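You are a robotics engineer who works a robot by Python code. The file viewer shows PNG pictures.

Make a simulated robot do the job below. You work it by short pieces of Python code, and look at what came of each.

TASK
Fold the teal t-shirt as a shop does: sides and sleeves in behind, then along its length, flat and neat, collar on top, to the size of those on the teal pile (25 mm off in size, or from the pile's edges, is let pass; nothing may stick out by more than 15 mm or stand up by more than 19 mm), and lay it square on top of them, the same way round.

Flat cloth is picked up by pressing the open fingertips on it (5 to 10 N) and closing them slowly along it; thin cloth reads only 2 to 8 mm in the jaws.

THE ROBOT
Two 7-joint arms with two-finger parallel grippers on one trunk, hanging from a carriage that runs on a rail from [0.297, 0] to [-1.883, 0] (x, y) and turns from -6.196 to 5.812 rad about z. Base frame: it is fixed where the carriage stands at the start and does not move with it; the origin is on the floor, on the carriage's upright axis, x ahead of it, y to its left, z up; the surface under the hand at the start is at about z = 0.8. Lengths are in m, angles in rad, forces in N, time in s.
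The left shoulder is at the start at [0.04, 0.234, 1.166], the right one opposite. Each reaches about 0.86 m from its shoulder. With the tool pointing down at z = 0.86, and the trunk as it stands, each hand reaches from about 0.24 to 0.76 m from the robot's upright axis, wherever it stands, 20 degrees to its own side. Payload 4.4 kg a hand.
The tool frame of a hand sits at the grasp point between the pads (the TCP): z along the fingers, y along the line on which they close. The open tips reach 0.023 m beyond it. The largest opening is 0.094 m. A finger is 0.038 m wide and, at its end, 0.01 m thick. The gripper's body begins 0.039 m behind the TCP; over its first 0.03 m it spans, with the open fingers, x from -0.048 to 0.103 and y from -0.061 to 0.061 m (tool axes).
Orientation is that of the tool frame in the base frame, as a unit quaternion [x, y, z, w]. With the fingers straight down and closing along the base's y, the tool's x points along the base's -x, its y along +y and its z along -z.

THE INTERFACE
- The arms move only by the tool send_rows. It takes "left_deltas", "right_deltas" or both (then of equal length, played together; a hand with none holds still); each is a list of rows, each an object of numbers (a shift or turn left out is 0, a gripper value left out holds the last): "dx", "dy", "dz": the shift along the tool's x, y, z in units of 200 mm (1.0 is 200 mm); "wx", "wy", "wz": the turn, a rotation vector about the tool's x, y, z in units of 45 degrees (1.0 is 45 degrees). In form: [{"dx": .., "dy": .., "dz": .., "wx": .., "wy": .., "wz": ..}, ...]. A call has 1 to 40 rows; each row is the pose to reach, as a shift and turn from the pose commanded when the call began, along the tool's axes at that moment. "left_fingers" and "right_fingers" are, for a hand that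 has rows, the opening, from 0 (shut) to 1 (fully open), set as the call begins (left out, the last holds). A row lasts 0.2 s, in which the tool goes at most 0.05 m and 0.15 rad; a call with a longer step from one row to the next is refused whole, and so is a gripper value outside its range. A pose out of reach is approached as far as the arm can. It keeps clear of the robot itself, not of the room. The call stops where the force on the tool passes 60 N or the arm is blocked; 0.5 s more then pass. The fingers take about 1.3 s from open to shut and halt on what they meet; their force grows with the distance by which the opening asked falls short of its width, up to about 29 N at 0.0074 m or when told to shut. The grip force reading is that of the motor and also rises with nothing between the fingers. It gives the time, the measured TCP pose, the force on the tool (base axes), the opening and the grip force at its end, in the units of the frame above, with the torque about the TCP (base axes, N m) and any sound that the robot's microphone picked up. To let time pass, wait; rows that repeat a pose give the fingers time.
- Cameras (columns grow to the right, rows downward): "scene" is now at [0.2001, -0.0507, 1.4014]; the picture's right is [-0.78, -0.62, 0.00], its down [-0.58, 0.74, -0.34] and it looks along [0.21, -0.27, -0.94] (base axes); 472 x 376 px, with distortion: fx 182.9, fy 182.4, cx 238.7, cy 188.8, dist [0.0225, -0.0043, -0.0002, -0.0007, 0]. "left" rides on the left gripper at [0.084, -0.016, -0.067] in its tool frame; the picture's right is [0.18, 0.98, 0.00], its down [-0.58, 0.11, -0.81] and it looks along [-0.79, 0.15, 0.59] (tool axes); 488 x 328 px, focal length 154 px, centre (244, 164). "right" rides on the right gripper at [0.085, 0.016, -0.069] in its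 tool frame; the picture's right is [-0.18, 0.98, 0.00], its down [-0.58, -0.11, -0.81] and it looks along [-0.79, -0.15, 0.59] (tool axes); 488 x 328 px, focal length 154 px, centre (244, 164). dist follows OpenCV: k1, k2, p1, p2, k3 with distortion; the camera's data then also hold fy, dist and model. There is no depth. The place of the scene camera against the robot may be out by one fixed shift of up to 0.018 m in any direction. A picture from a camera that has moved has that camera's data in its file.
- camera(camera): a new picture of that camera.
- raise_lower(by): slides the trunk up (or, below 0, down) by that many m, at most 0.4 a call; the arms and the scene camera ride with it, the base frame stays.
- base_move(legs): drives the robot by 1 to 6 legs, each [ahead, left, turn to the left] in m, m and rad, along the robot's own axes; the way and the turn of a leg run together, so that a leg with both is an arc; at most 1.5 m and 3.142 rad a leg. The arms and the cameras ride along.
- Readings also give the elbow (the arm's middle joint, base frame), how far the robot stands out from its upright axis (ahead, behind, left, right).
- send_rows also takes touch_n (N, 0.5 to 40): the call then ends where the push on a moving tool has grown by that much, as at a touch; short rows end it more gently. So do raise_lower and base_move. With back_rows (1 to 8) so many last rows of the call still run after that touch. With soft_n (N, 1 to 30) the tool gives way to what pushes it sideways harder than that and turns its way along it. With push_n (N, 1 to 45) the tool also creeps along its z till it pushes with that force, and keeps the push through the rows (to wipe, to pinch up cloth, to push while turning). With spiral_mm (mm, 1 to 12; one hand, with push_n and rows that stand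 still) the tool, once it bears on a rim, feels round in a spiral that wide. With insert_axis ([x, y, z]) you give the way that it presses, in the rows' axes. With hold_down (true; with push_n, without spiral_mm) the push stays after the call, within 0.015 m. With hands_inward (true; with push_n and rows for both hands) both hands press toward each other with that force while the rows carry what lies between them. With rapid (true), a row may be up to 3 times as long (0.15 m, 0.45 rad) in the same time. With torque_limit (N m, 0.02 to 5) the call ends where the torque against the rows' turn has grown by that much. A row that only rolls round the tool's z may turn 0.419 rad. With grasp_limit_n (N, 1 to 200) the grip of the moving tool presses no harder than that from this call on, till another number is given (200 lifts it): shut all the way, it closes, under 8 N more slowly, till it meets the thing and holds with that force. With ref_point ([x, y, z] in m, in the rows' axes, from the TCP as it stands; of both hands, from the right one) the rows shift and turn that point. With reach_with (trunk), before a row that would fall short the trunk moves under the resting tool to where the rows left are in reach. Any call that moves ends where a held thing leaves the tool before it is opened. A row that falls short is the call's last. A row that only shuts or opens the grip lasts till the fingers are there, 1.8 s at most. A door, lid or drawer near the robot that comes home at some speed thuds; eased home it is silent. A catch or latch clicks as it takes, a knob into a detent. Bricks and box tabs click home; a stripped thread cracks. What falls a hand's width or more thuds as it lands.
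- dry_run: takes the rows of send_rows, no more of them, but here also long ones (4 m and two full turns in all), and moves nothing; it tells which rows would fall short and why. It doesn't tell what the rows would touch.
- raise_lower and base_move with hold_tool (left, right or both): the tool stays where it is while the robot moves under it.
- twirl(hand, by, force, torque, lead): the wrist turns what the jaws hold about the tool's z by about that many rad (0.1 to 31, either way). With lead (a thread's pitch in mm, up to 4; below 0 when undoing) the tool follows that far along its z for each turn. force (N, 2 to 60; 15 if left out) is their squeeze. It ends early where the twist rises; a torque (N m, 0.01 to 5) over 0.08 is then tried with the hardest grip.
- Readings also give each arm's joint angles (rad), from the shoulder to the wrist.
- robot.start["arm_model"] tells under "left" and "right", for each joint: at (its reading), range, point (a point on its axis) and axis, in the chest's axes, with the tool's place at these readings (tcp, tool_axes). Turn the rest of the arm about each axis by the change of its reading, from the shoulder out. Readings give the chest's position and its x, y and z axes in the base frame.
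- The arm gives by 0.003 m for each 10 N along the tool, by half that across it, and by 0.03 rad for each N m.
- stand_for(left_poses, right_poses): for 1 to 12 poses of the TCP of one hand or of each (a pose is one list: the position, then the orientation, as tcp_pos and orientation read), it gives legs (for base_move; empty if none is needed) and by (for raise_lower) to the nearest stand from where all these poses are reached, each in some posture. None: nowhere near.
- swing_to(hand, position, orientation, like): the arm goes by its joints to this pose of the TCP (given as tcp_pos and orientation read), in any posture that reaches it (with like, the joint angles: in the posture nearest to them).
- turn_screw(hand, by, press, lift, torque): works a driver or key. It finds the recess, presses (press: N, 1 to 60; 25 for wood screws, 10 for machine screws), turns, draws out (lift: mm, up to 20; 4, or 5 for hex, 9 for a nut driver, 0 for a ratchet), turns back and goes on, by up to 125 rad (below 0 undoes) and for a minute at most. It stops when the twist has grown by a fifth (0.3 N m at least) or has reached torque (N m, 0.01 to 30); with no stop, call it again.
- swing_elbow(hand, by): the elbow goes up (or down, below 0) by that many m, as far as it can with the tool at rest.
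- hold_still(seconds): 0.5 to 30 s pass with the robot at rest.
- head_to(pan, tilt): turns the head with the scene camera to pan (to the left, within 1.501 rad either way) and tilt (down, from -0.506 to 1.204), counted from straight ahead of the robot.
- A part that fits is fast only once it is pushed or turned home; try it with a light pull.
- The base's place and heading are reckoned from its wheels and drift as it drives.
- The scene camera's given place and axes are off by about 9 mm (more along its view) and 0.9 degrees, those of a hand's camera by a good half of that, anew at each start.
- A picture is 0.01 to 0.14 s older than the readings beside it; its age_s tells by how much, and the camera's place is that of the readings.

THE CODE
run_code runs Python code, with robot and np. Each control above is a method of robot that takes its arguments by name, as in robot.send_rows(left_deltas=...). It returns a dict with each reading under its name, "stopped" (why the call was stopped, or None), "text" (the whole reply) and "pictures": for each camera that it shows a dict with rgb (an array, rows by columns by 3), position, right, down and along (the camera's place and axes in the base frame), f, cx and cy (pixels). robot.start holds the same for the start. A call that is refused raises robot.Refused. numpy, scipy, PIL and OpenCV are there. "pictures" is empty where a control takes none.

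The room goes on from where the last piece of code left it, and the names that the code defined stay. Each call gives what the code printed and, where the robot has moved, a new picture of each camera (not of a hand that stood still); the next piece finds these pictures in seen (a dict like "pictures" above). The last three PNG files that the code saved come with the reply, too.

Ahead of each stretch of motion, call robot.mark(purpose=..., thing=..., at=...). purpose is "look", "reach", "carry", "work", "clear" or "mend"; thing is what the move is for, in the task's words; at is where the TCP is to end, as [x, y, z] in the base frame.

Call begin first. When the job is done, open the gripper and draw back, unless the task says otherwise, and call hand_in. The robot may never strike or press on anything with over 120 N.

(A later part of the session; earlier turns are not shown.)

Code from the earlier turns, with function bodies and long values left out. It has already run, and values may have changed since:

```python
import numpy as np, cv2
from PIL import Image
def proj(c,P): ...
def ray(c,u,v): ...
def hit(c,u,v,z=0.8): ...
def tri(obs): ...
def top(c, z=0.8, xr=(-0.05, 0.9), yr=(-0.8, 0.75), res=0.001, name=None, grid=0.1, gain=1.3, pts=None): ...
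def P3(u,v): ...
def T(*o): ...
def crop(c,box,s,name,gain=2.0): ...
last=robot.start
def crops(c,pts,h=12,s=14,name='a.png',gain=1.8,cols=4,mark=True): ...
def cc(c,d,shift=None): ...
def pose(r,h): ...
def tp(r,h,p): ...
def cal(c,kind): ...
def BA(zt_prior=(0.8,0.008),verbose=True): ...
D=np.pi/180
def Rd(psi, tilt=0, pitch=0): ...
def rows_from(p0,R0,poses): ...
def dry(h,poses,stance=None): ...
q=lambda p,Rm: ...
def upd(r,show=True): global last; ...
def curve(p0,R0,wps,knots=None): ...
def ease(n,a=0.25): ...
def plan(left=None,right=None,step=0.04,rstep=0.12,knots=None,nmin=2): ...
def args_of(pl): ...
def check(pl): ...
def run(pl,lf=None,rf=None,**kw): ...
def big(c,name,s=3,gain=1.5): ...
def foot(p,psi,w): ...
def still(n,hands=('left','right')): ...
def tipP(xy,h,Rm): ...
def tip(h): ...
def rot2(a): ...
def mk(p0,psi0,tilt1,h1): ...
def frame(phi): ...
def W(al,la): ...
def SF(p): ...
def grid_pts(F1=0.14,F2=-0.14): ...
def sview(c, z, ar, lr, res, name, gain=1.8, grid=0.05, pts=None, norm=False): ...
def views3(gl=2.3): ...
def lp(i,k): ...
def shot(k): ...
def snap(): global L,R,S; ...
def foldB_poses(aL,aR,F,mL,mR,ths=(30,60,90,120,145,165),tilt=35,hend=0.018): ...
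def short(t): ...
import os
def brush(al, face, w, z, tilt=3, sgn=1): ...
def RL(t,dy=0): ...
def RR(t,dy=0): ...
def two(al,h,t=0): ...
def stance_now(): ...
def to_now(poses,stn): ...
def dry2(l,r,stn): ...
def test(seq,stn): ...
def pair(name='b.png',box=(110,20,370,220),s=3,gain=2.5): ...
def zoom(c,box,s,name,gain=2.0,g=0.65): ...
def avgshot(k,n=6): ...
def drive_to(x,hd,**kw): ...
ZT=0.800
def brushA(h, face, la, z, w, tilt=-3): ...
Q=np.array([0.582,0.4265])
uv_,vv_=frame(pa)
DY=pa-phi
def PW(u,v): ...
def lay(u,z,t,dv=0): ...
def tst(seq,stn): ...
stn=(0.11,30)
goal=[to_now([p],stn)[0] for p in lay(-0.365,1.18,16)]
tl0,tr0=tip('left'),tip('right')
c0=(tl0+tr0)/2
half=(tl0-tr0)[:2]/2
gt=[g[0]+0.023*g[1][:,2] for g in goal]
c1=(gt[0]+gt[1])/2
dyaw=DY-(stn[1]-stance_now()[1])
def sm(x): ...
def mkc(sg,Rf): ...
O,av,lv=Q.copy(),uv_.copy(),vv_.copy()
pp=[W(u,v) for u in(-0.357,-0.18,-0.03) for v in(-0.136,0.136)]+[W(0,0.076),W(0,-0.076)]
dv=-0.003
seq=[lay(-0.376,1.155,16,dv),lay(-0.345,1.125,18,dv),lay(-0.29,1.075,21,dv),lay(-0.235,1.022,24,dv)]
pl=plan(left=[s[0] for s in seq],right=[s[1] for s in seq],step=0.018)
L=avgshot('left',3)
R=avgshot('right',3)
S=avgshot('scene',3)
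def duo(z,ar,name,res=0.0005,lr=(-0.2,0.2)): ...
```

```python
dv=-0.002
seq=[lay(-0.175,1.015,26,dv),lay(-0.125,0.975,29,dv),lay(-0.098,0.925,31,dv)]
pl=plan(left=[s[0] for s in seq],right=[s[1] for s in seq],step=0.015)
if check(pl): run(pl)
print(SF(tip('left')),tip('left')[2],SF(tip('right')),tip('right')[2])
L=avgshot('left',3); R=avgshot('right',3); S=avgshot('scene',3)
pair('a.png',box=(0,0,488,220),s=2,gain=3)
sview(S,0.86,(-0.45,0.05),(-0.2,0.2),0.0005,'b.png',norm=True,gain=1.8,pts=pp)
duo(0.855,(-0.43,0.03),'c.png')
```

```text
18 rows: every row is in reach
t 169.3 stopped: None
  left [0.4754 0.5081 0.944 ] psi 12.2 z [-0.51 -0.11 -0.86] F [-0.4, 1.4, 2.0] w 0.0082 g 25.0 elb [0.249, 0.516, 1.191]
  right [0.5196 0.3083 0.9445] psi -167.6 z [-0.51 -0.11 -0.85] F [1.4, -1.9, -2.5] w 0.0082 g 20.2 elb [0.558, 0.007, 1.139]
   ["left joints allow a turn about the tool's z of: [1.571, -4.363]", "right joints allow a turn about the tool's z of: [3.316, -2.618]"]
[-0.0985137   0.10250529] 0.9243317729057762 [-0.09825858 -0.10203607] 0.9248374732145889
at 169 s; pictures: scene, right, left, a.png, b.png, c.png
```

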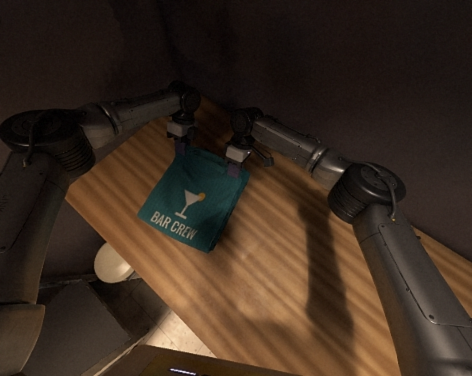

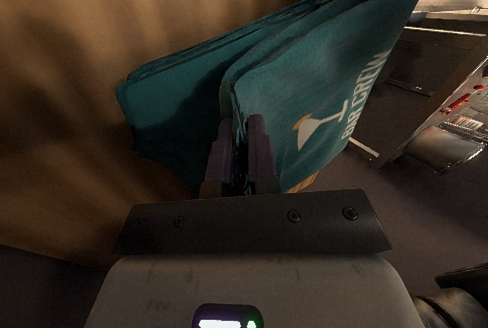

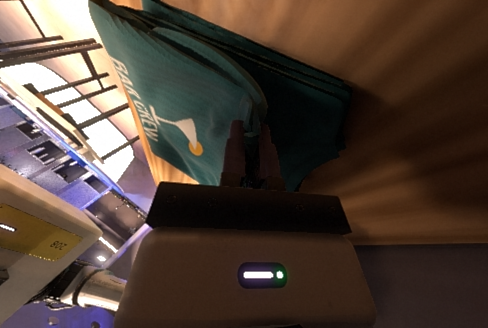

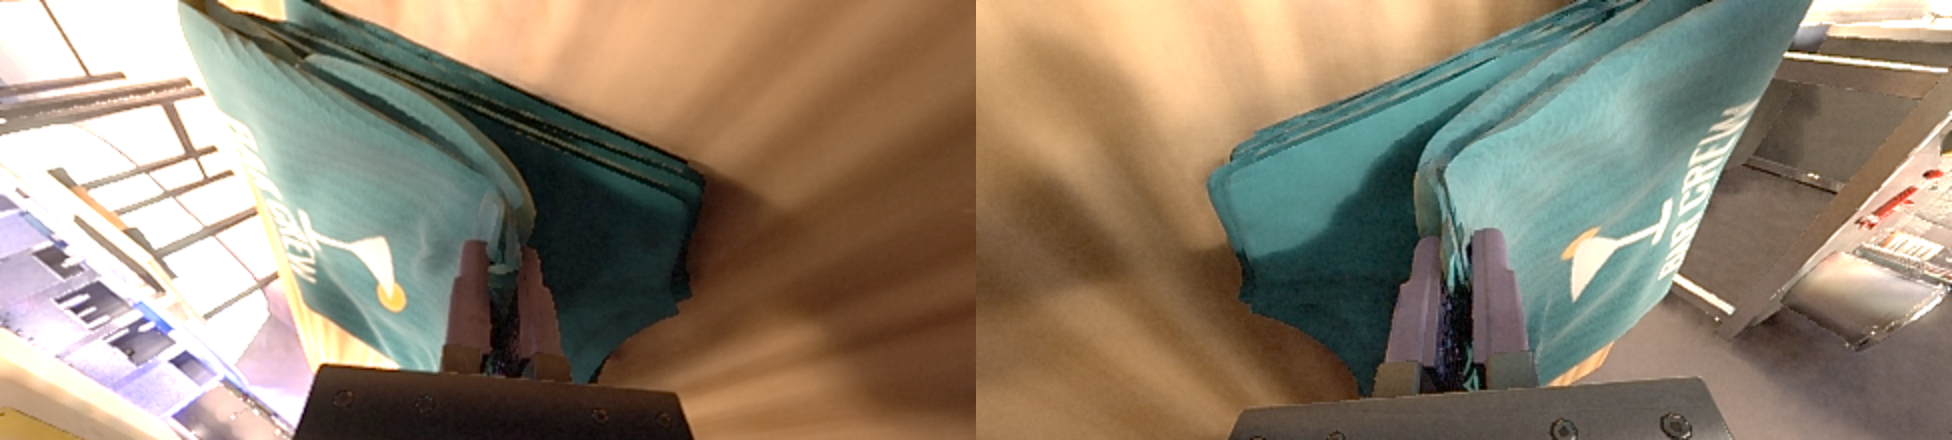

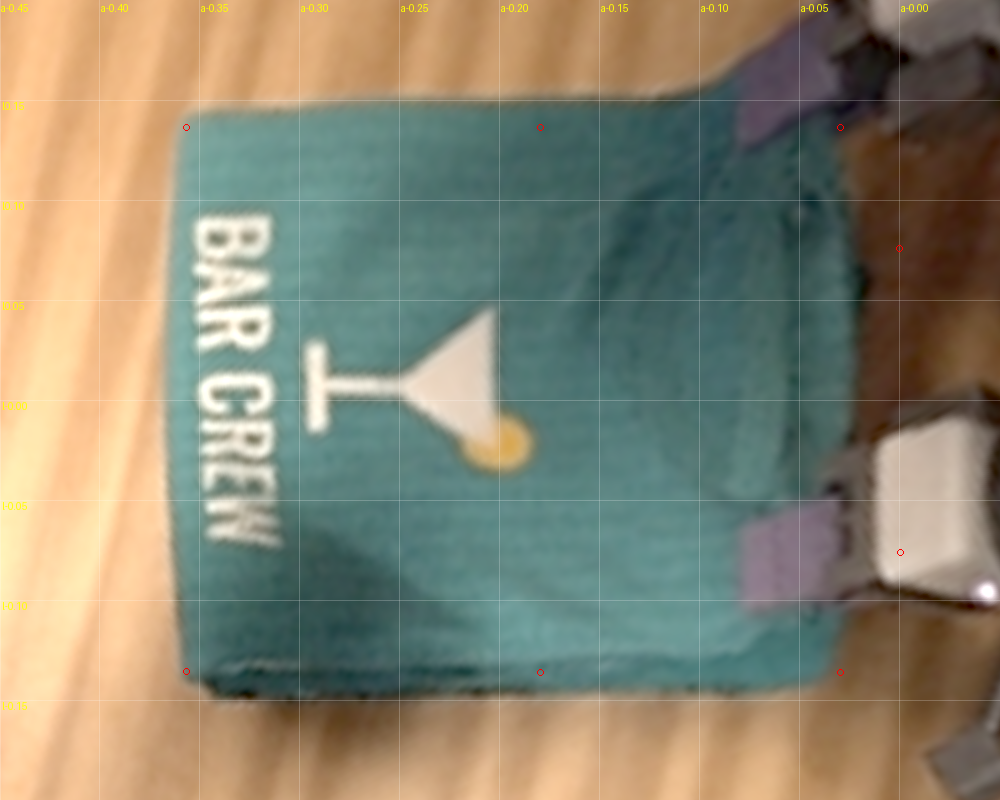

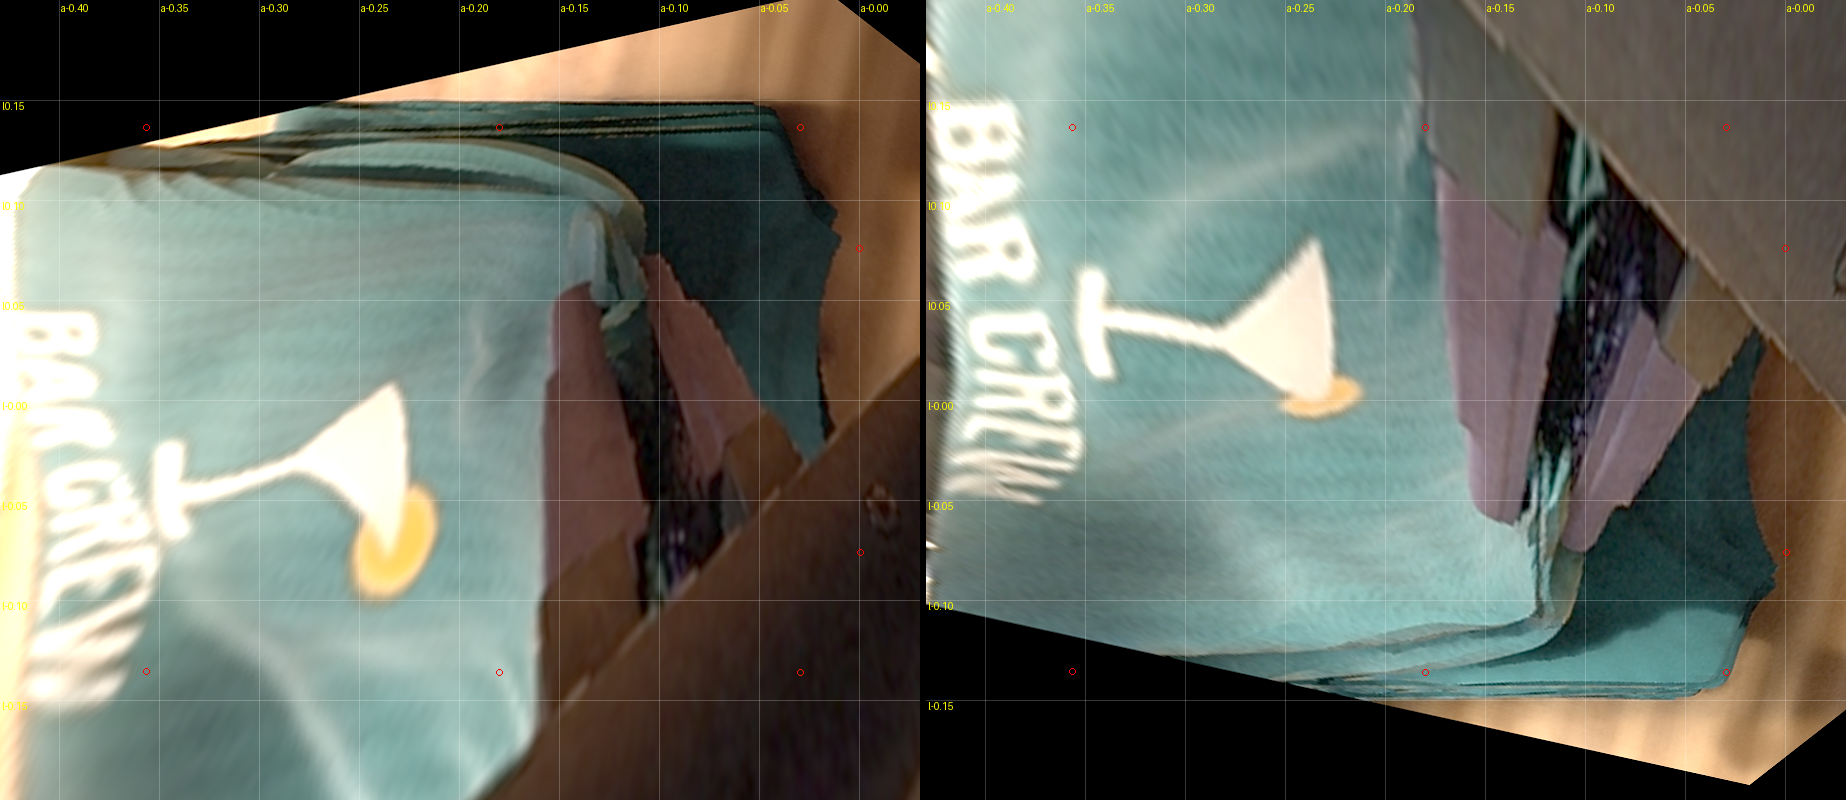

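```python
dv=-0.003
seq=[lay(-0.078,0.897,33,dv),lay(-0.069,0.875,35,dv)]
pl=plan(left=[s[0] for s in seq],right=[s[1] for s in seq],step=0.012)
if check(pl): run(pl)
print(SF(tip('left')),tip('left')[2],SF(tip('right')),tip('right')[2])
L=avgshot('left',4); R=avgshot('right',4); S=avgshot('scene',4)
pair('a.png',box=(60,0,428,220),s=3,gain=3.5)
sview(S,0.868,(-0.45,0.05),(-0.2,0.2),0.0005,'b.png',norm=True,gain=1.8,pts=pp)
```

```text
7 rows: every row is in reach
t 171.1 stopped: None
  left [0.5053 0.5142 0.8956] psi 12.5 z [-0.56 -0.12 -0.82] F [-0.5, 0.0, 3.1] w 0.0086 g 26.3 elb [0.305, 0.448, 1.151]
  right [0.5492 0.3135 0.8945] psi -167.6 z [-0.56 -0.12 -0.82] F [0.4, -0.8, 1.7] w 0.0083 g 21.0 elb [0.525, 0.042, 1.123]
   ["left joints allow a turn about the tool's z of: [1.396, -4.538]", "right joints allow a turn about the tool's z of: [3.665, -2.443]"]
[-0.06918036  0.10223423] 0.8766968624965257 [-0.06948929 -0.10322299] 0.8756577193757862
at 171 s; pictures: scene, right, left, b.png
```

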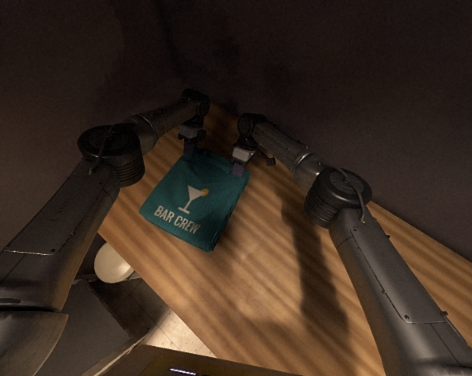

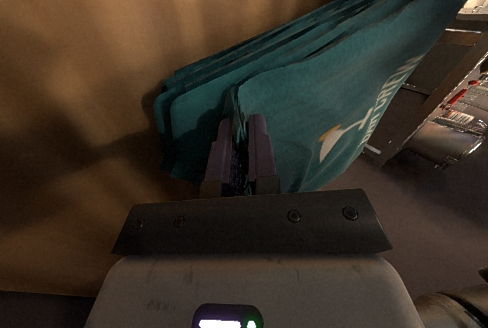

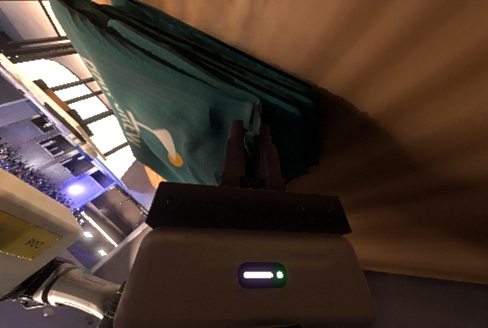

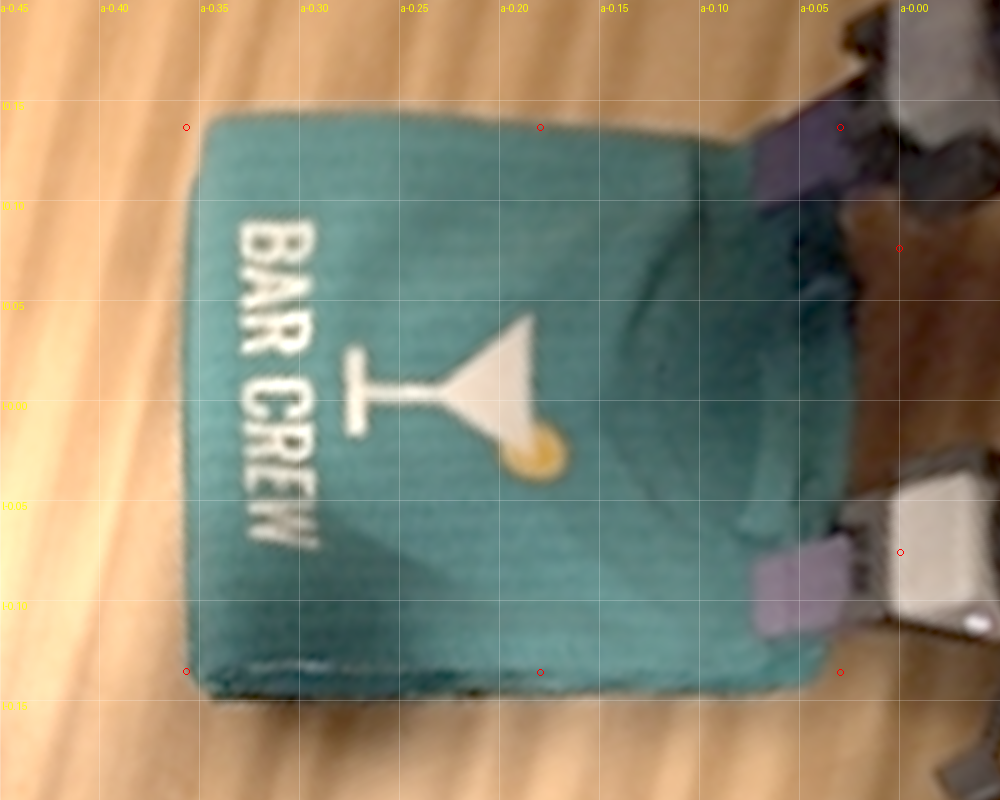

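```python
robot.mark(purpose="clear", thing="folded teal t-shirt", at=list(map(float,lay(-0.06,0.91,0)[0][0])))
a=lay(-0.064,0.880,35,dv)
pl=plan(left=[a[0]],right=[a[1]],step=0.002)
run(pl,lf=0.028,rf=0.028)
seq=[lay(-0.045,0.895,20,dv),lay(-0.052,0.912,-3,dv)]
pl=plan(left=[s[0] for s in seq],right=[s[1] for s in seq],step=0.012)
if check(pl): run(pl,lf=0.08,rf=0.08)
L=avgshot('left',6); R=avgshot('right',6); S=avgshot('scene',6)
zoom(L,(130,30,370,200),6,'a.png',3); zoom(R,(130,30,370,200),6,'b.png',3)
sview(S,0.868,(-0.4,0.05),(-0.2,0.2),0.0004,'c.png',norm=True,gain=2.2,pts=pp)
```

```text
t 172.6 stopped: None
  left [0.5114 0.5152 0.8976] psi 12.1 z [-0.56 -0.13 -0.82] F [-1.5, 1.1, -0.6] w 0.0275 g 0.3 elb [0.315, 0.433, 1.149]
  right [0.5556 0.3138 0.8982] psi -167.6 z [-0.56 -0.12 -0.82] F [1.7, -1.3, -1.2] w 0.0285 g 0.2 elb [0.523, 0.046, 1.126]
   ["left joints allow a turn about the tool's z of: [1.396, -4.538]", "right joints allow a turn about the tool's z of: [3.665, -2.269]"]
8 rows: every row is in reach
t 174.5 stopped: None
  left [0.5078 0.515  0.935 ] psi 12.6 z [ 0.05  0.01 -1.  ] F [0.1, -0.4, -0.7] w 0.0802 g 0.1 elb [0.193, 0.554, 1.203]
  right [0.552  0.3145 0.935 ] psi -167.1 z [ 0.05  0.01 -1.  ] F [0.5, -1.2, -1.9] w 0.0802 g 0.0 elb [0.577, -0.002, 1.176]
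   ["left joints allow a turn about the tool's z of: [1.745, -4.189]", "right joints allow a turn about the tool's z of: [3.665, -2.967]"]
at 175 s; pictures: scene, right, left, a.png, b.png, c.png
```

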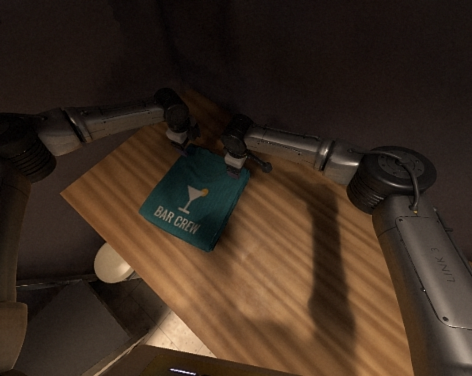

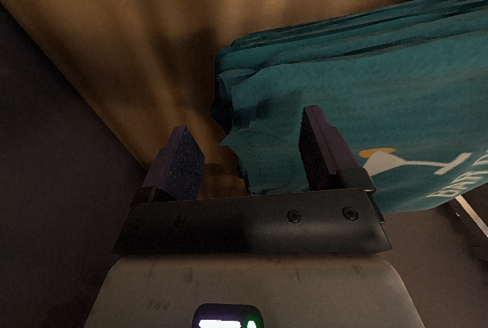

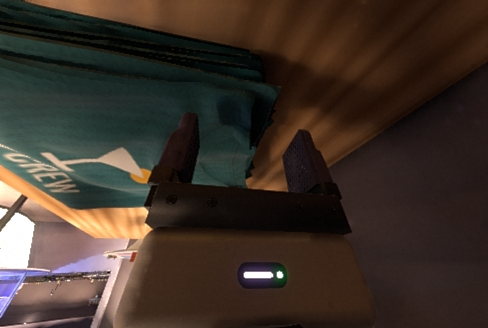

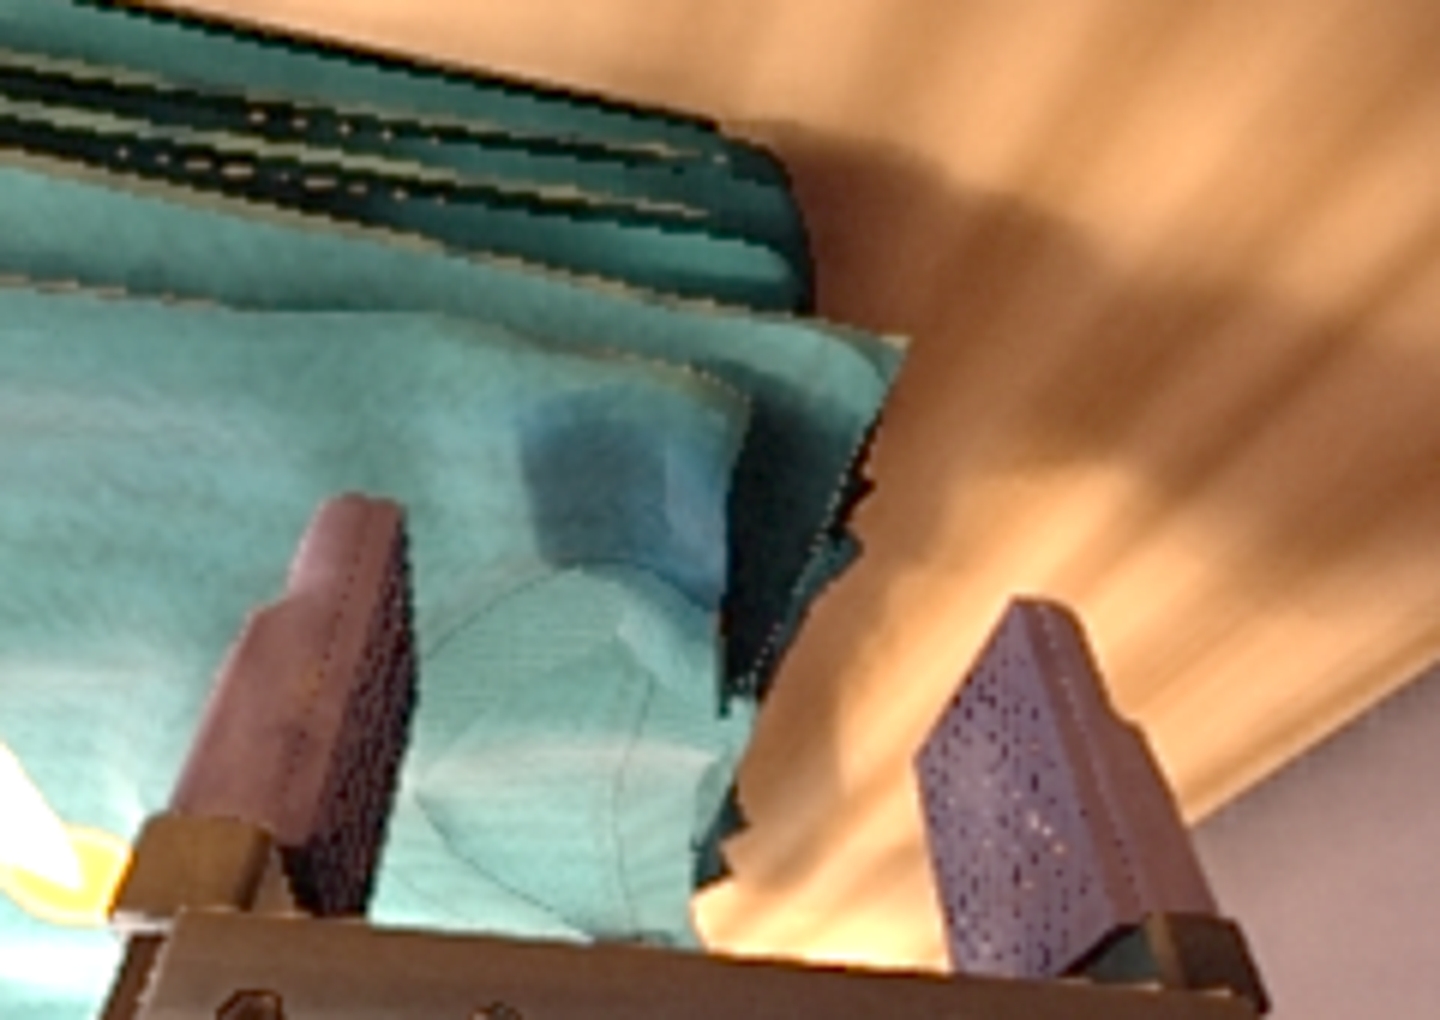

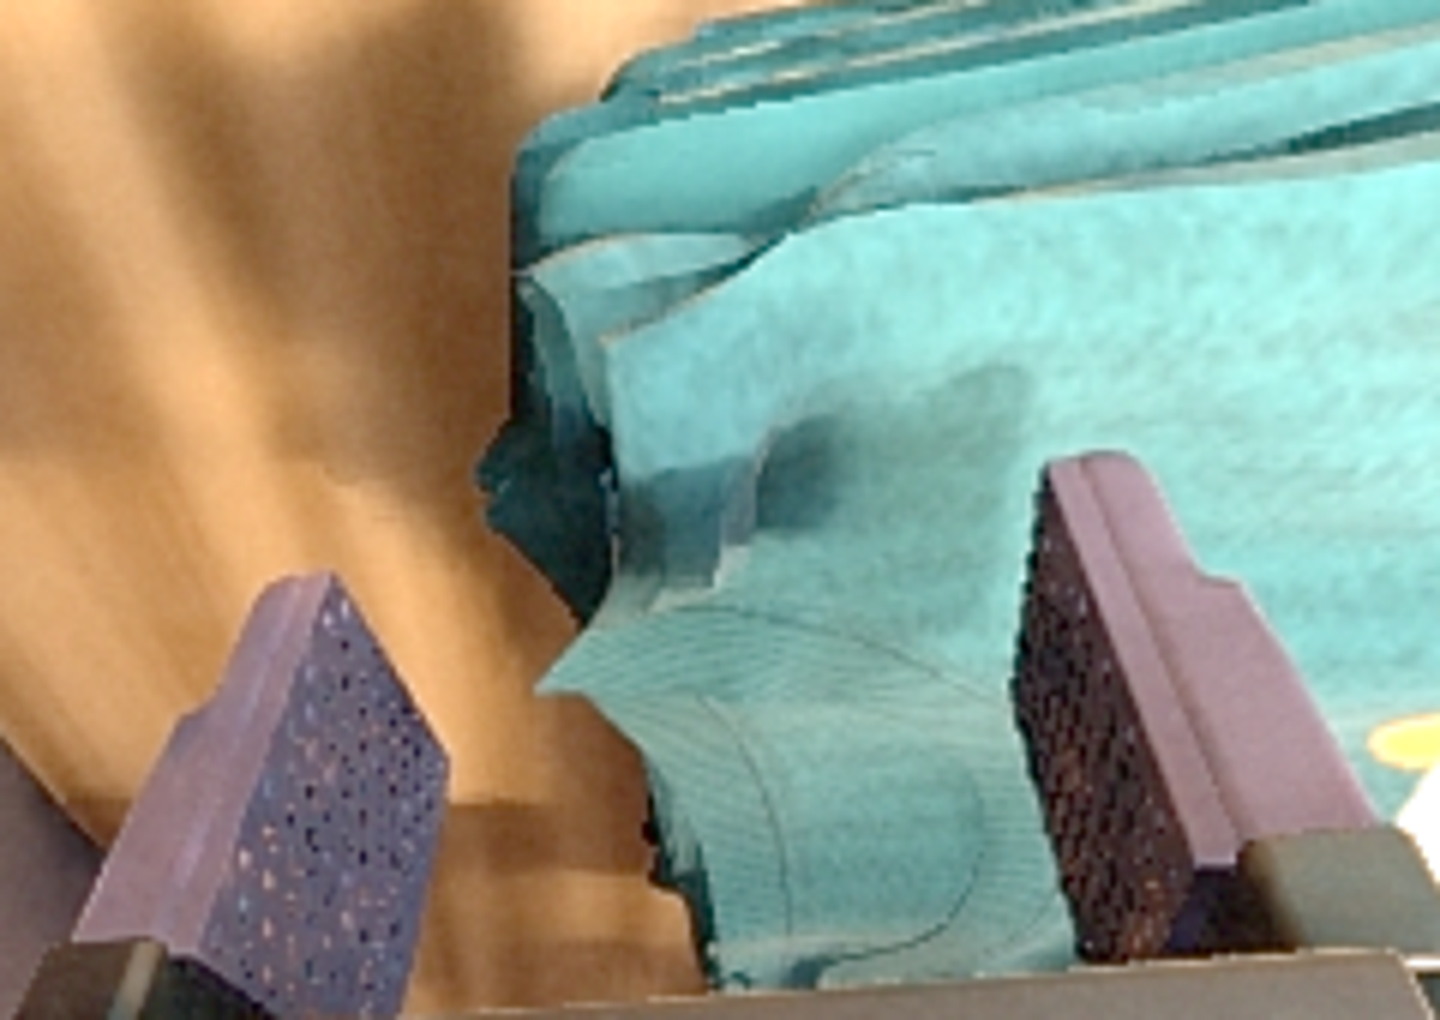

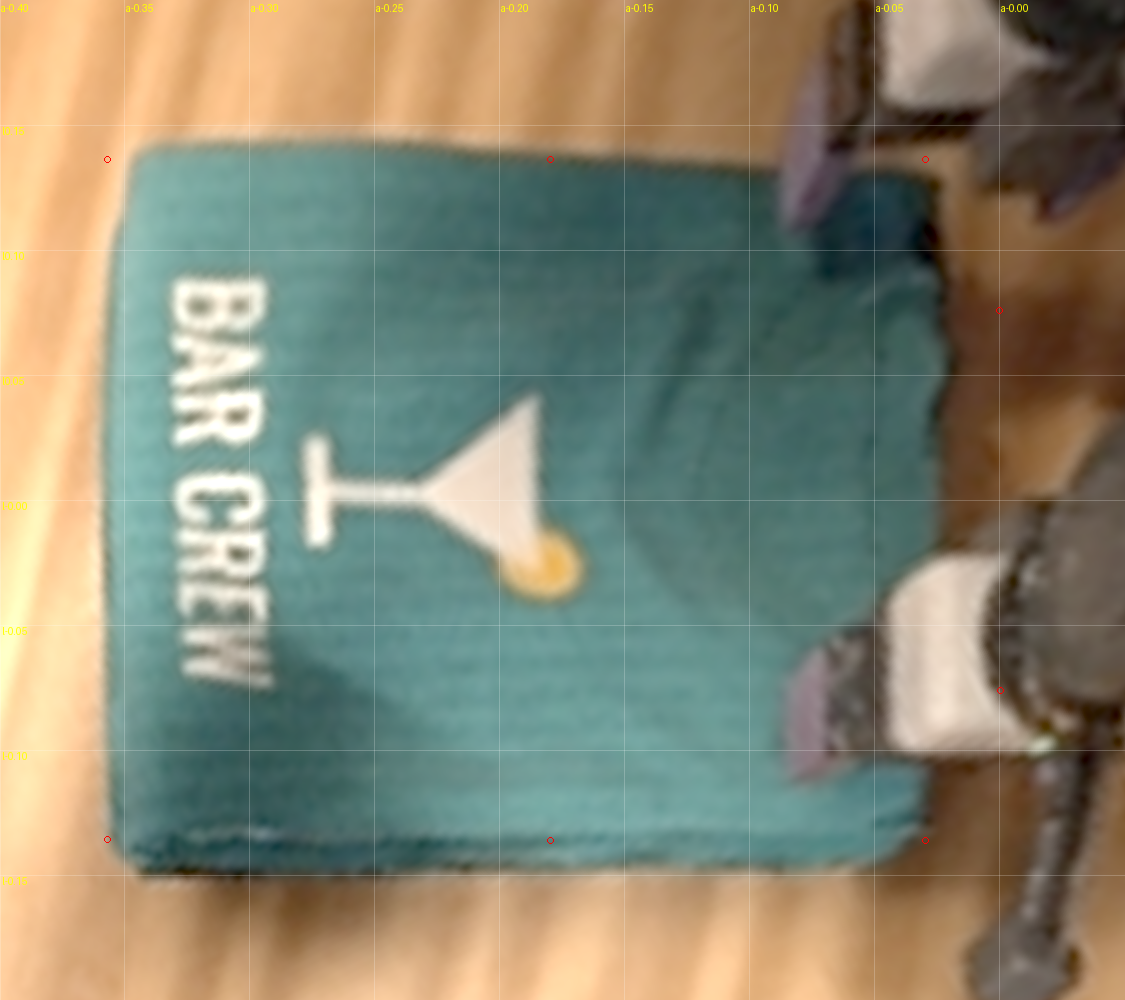

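```python
La,Ra,Sa=L,R,S
sview(L,0.868,(-0.16,0.03),(-0.04,0.16),0.0002,'a.png',norm=True,gain=2.5,grid=0.02,pts=pp)
sview(R,0.868,(-0.16,0.03),(-0.16,0.04),0.0002,'b.png',norm=True,gain=2.2,grid=0.02,pts=pp)
for c in (L,R,S): print(SF(c['position']),c['position'][2])
zoom(S,(165,135,265,205),14,'c.png',3)
```

```text
[-0.0773156  0.1956528] 1.00839793036871
[-0.07061197 -0.183444  ] 0.9993286163936405
[-0.33529233 -0.24115524] 1.483374108376868
at 175 s; pictures: a.png, b.png, c.png
```

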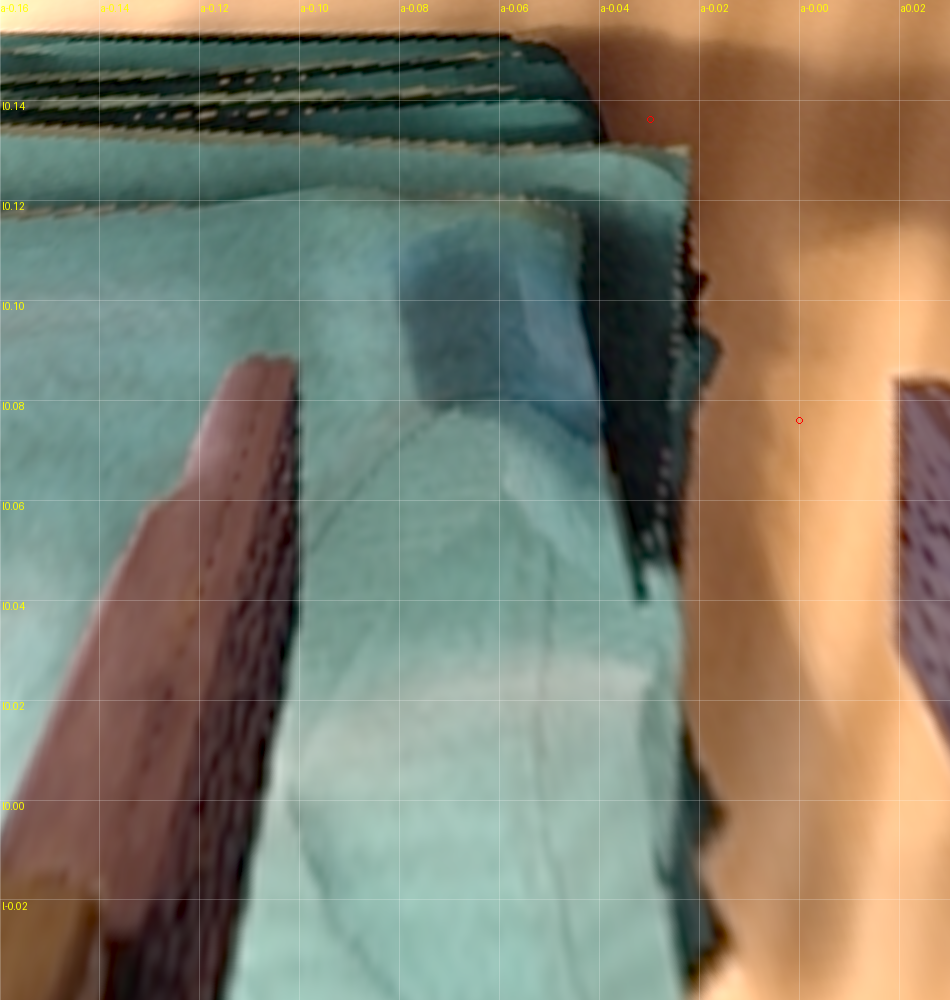

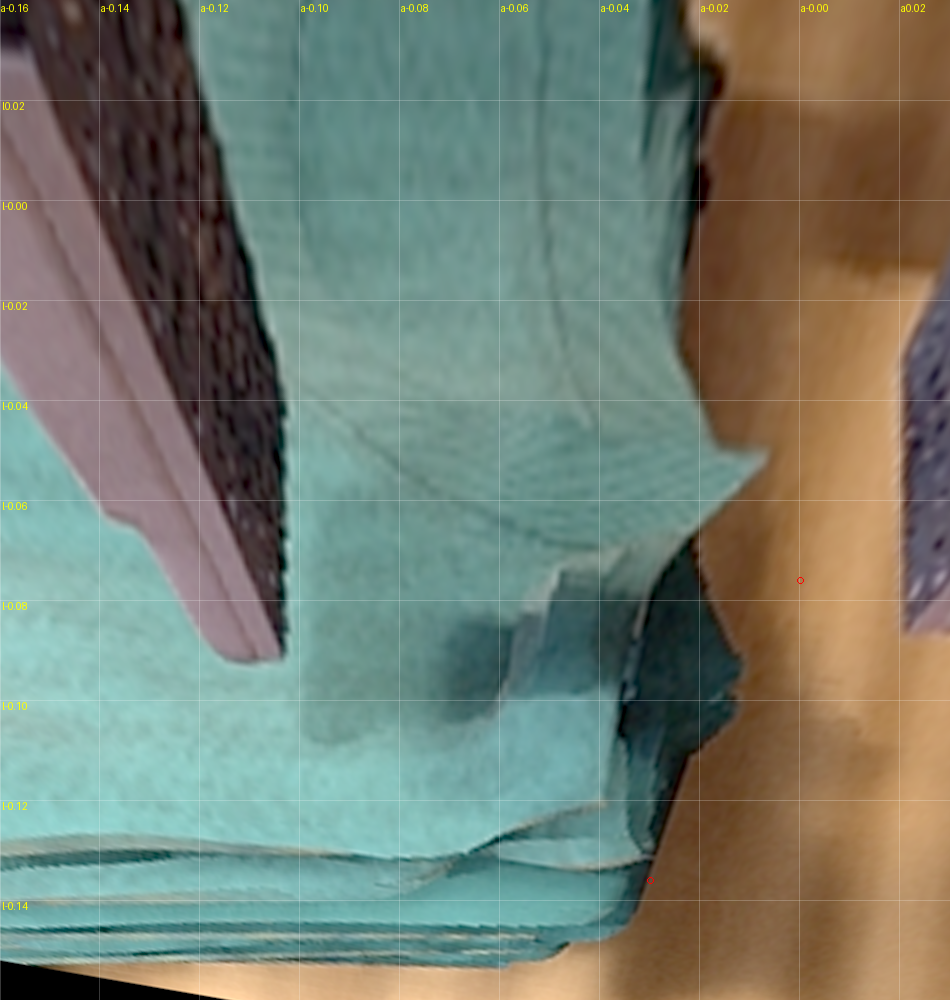

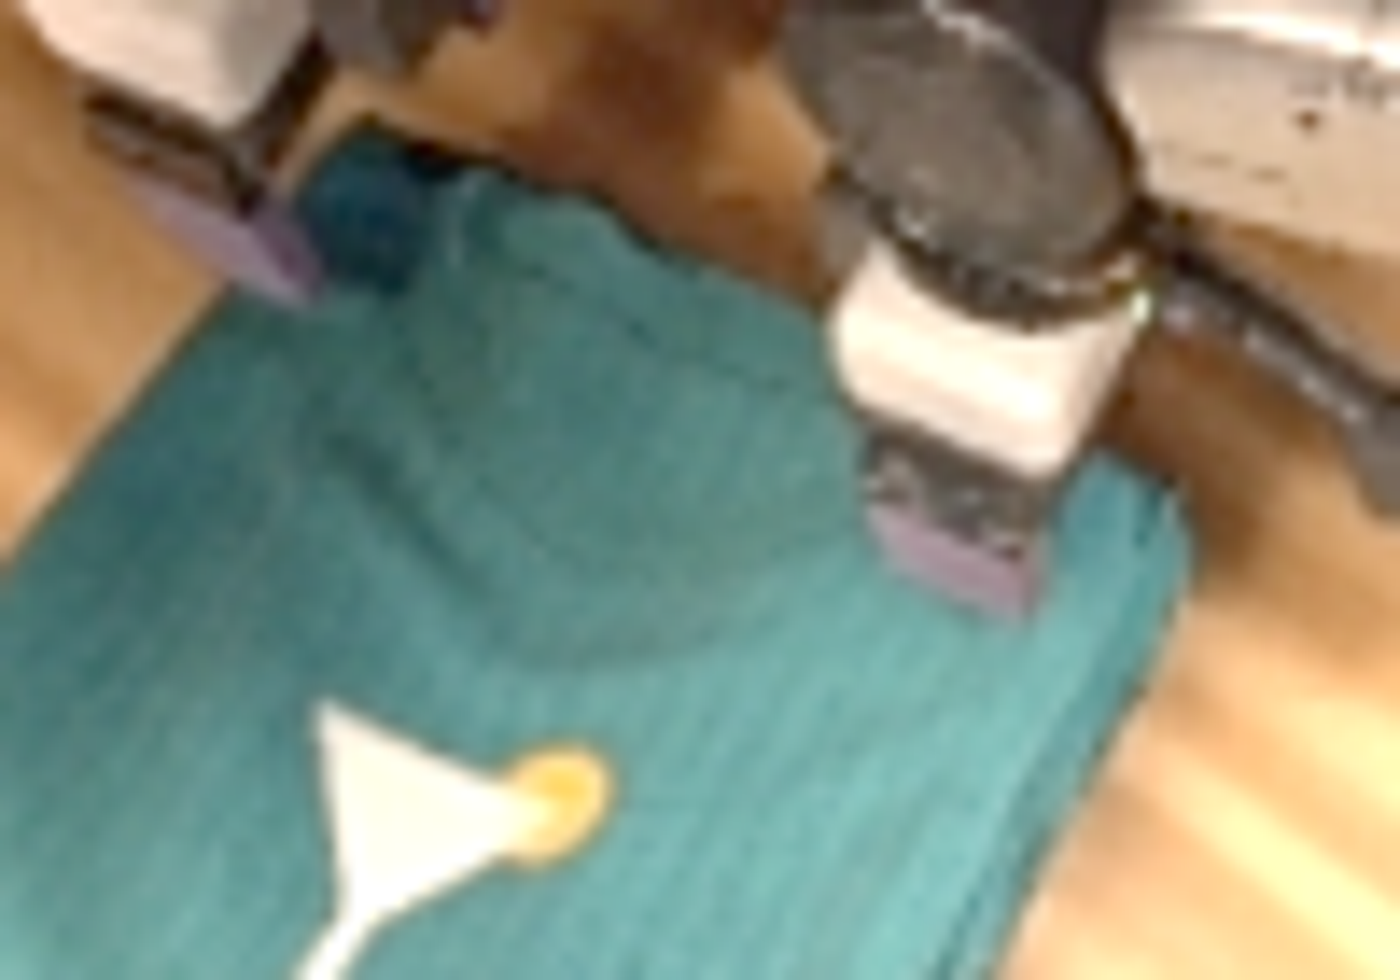

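```python
def TT(name,*o):
    P,e=tri([(c,u,v) for c,(u,v) in o]); print(name,np.round(SF(P),4),round(P[2],4),e); return P
def Z(x,y,x0,y0,s): return ((x+0.5)/s-0.5+x0,(y+0.5)/s-0.5+y0)
TT('left tip',(La,Z(728,717,130,30,6)),(Sa,Z(492,176,165,135,14)))
# dense height by plane sweep between two views
from scipy.ndimage import gaussian_filter
def rect(c,z,ar,lr,res):
    As=np.arange(ar[0],ar[1],res); Ls=np.arange(lr[1],lr[0],-res); Lg,Ag=np.meshgrid(Ls,As,indexing='ij')
    XY=O+Ag[...,None]*av+Lg[...,None]*lv
    uv=proj(c,np.concatenate([XY,np.full_like(Ag,z)[...,None]],-1)).astype(np.float32)
    g=np.log(np.asarray(c['rgb'],np.float32).mean(2)+4)
    return cv2.remap(g,uv[...,0],uv[...,1],cv2.INTER_CUBIC)
def pt_height(c1,c2,u,v,half=0.012,zs=np.arange(0.845,0.905,0.001),hp=8):
    sc=[]
    for z in zs:
        a=rect(c1,z,(u-half,u+half),(v-half,v+half),0.0005); b=rect(c2,z,(u-half,u+half),(v-half,v+half),0.0005)
        a=gaussian_filter(a,1)-gaussian_filter(a,hp); b=gaussian_filter(b,1)-gaussian_filter(b,hp)
        sc.append((a*b).sum()/np.sqrt((a*a).sum()*(b*b).sum()))
    i=int(np.argmax(sc)); return round(zs[i],3),round(sc[i],2)
for u,v in [(-0.27,0.0),(-0.235,0.0),(-0.19,0.035),(-0.185,-0.03),(-0.315,0.05),(-0.315,-0.04),(-0.315,0)]:
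    print((u,v),'L-S',pt_height(La,Sa,u,v,0.018,hp=14),'R-S',pt_height(Ra,Sa,u,v,0.018,hp=14),'L-R',pt_height(La,Ra,u,v,0.018,hp=14))
duo(0.875,(-0.38,0.03),'c.png',0.00045,(-0.17,0.17))
```

```text
left tip [-0.0398  0.0705] 0.8954 [array([-0.1, -0.1]), array([ 0., -0.])]
(-0.27, 0.0) L-S (np.float64(0.881), np.float32(0.79)) R-S (np.float64(0.881), np.float32(0.83)) L-R (np.float64(0.881), np.float32(0.69))
(-0.235, 0.0) L-S (np.float64(0.876), np.float32(0.83)) R-S (np.float64(0.875), np.float32(0.91)) L-R (np.float64(0.876), np.float32(0.77))
(-0.19, 0.035) L-S (np.float64(0.877), np.float32(0.7)) R-S (np.float64(0.905), np.float32(0.27)) L-R (np.float64(0.866), np.float32(0.31))
(-0.185, -0.03) L-S (np.float64(0.875), np.float32(0.36)) R-S (np.float64(0.876), np.float32(0.56)) L-R (np.float64(0.886), np.float32(0.45))
code55:19: RuntimeWarning: invalid value encountered in scalar divide
  sc.append((a*b).sum()/np.sqrt((a*a).sum()*(b*b).sum()))
(-0.315, 0.05) L-S (np.float64(0.892), np.float32(nan)) R-S (np.float64(0.884), np.float32(0.51)) L-R (np.float64(0.892), np.float32(nan))
(-0.315, -0.04) L-S (np.float64(0.85), np.float32(0.3)) R-S (np.float64(0.873), np.float32(nan)) L-R (np.float64(0.873), np.float32(nan))
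(-0.315, 0) L-S (np.float64(0.878), np.float32(0.27)) R-S (np.float64(0.848), np.float32(0.14)) L-R (np.float64(0.849), np.float32(0.1))
at 175 s; pictures: c.png
```

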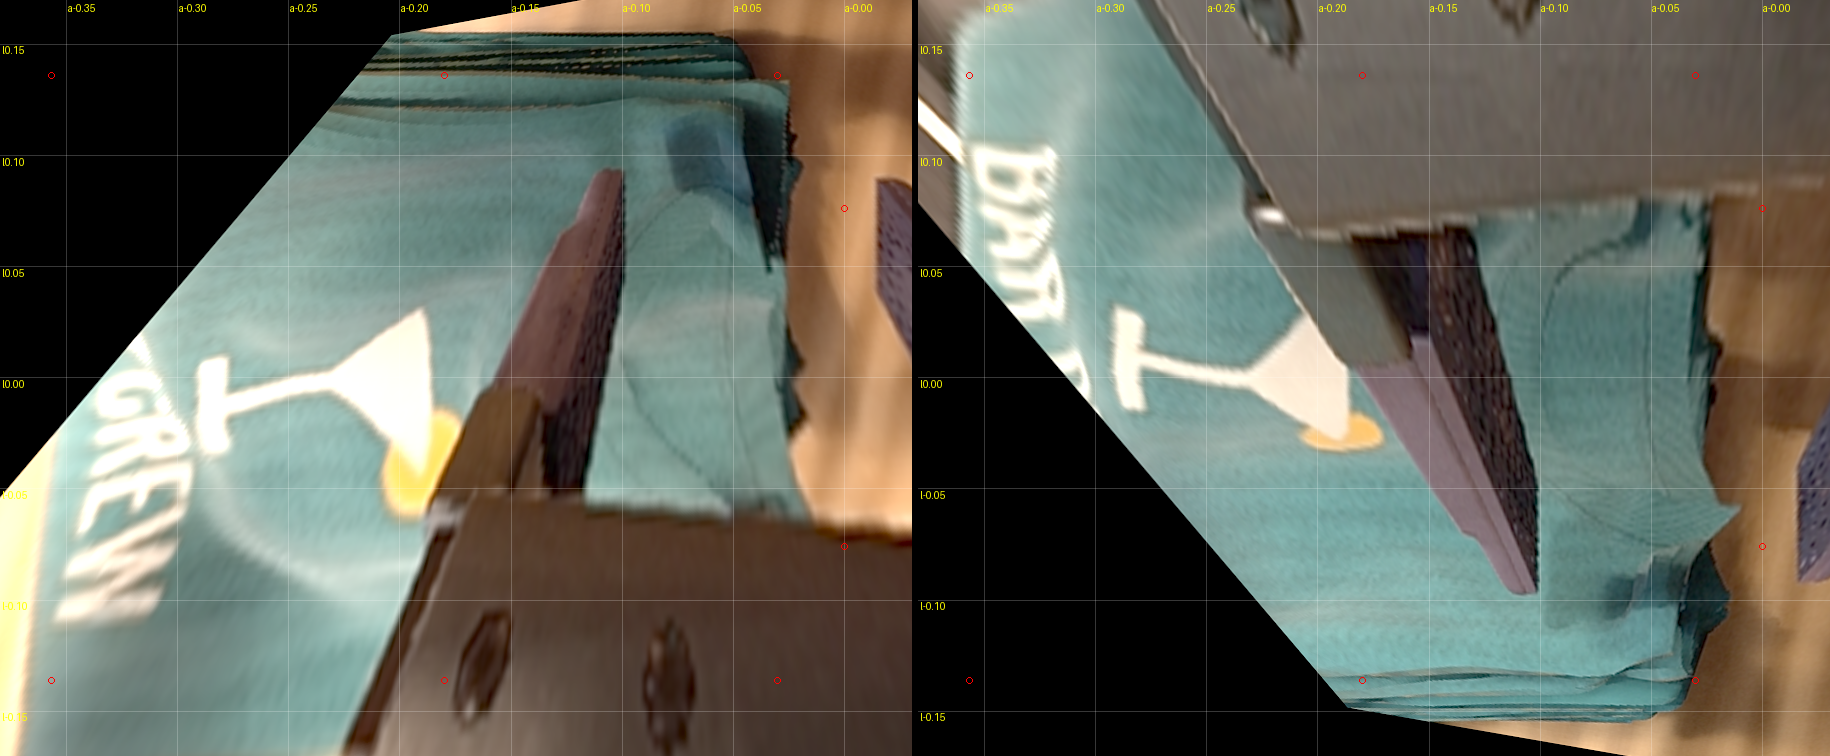

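```python
def brushP(h,face,v,z,w,tilt=-3):
    # rear finger's pad edge at pile coordinates (face, v), height z; stroking toward the collar
    Rm=RL(-tilt,DY) if h=='left' else RR(-tilt,DY); sy=-1 if h=='left' else 1
    p=np.array([*W(face,v),z]); return (p-Rm@np.array([0,sy*w/2,0.023]),Rm)
wL,wR=last['left_grip_width'],last['right_grip_width']
bl,br=0.083,-0.085
pl=plan(left=[brushP('left',-0.104,bl,0.89,wL),brushP('left',-0.105,bl,0.872,wL)],right=[brushP('right',-0.099,br,0.89,wR),brushP('right',-0.10,br,0.872,wR)],step=0.01)
robot.mark(purpose="work", thing="folded teal t-shirt, smooth the shoulders", at=list(map(float,brushP('left',0.01,bl,0.86,wL)[0])))
if check(pl): run(pl)
print([ (np.round(SF(p),4),round(p[2],4)) for p in (tp(last,'left',[0,-wL/2,0.023]),tp(last,'right',[0,wR/2,0.023]))])
L=avgshot('left',6); R=avgshot('right',6); S=avgshot('scene',6); Lb,Rb,Sb=L,R,S
zoom(L,(150,50,390,220),6,'a.png',3); zoom(R,(110,50,350,220),6,'b.png',3)
sview(S,0.875,(-0.4,0.05),(-0.2,0.2),0.0004,'c.png',norm=True,gain=2.2,pts=pp)
```

```text
7 rows: every row is in reach
t 176.2 stopped: None
  left [0.4996 0.493  0.8973] psi 12.4 z [ 0.05  0.01 -1.  ] F [0.5, 0.9, 1.4] w 0.0802 g 0.0 elb [0.195, 0.549, 1.184]
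  right [0.5403 0.3307 0.897 ] psi -167.6 z [ 0.05  0.01 -1.  ] F [0.7, -2.1, 1.3] w 0.0802 g 0.1 elb [0.558, 0.018, 1.156]
   ["left joints allow a turn about the tool's z of: [1.92, -4.014]", "right joints allow a turn about the tool's z of: [3.491, -2.967]"]
[(array([-0.105 ,  0.0827]), np.float64(0.8722)), (array([-0.1001, -0.0847]), np.float64(0.8718))]
at 176 s; pictures: scene, right, left, a.png, b.png, c.png
```

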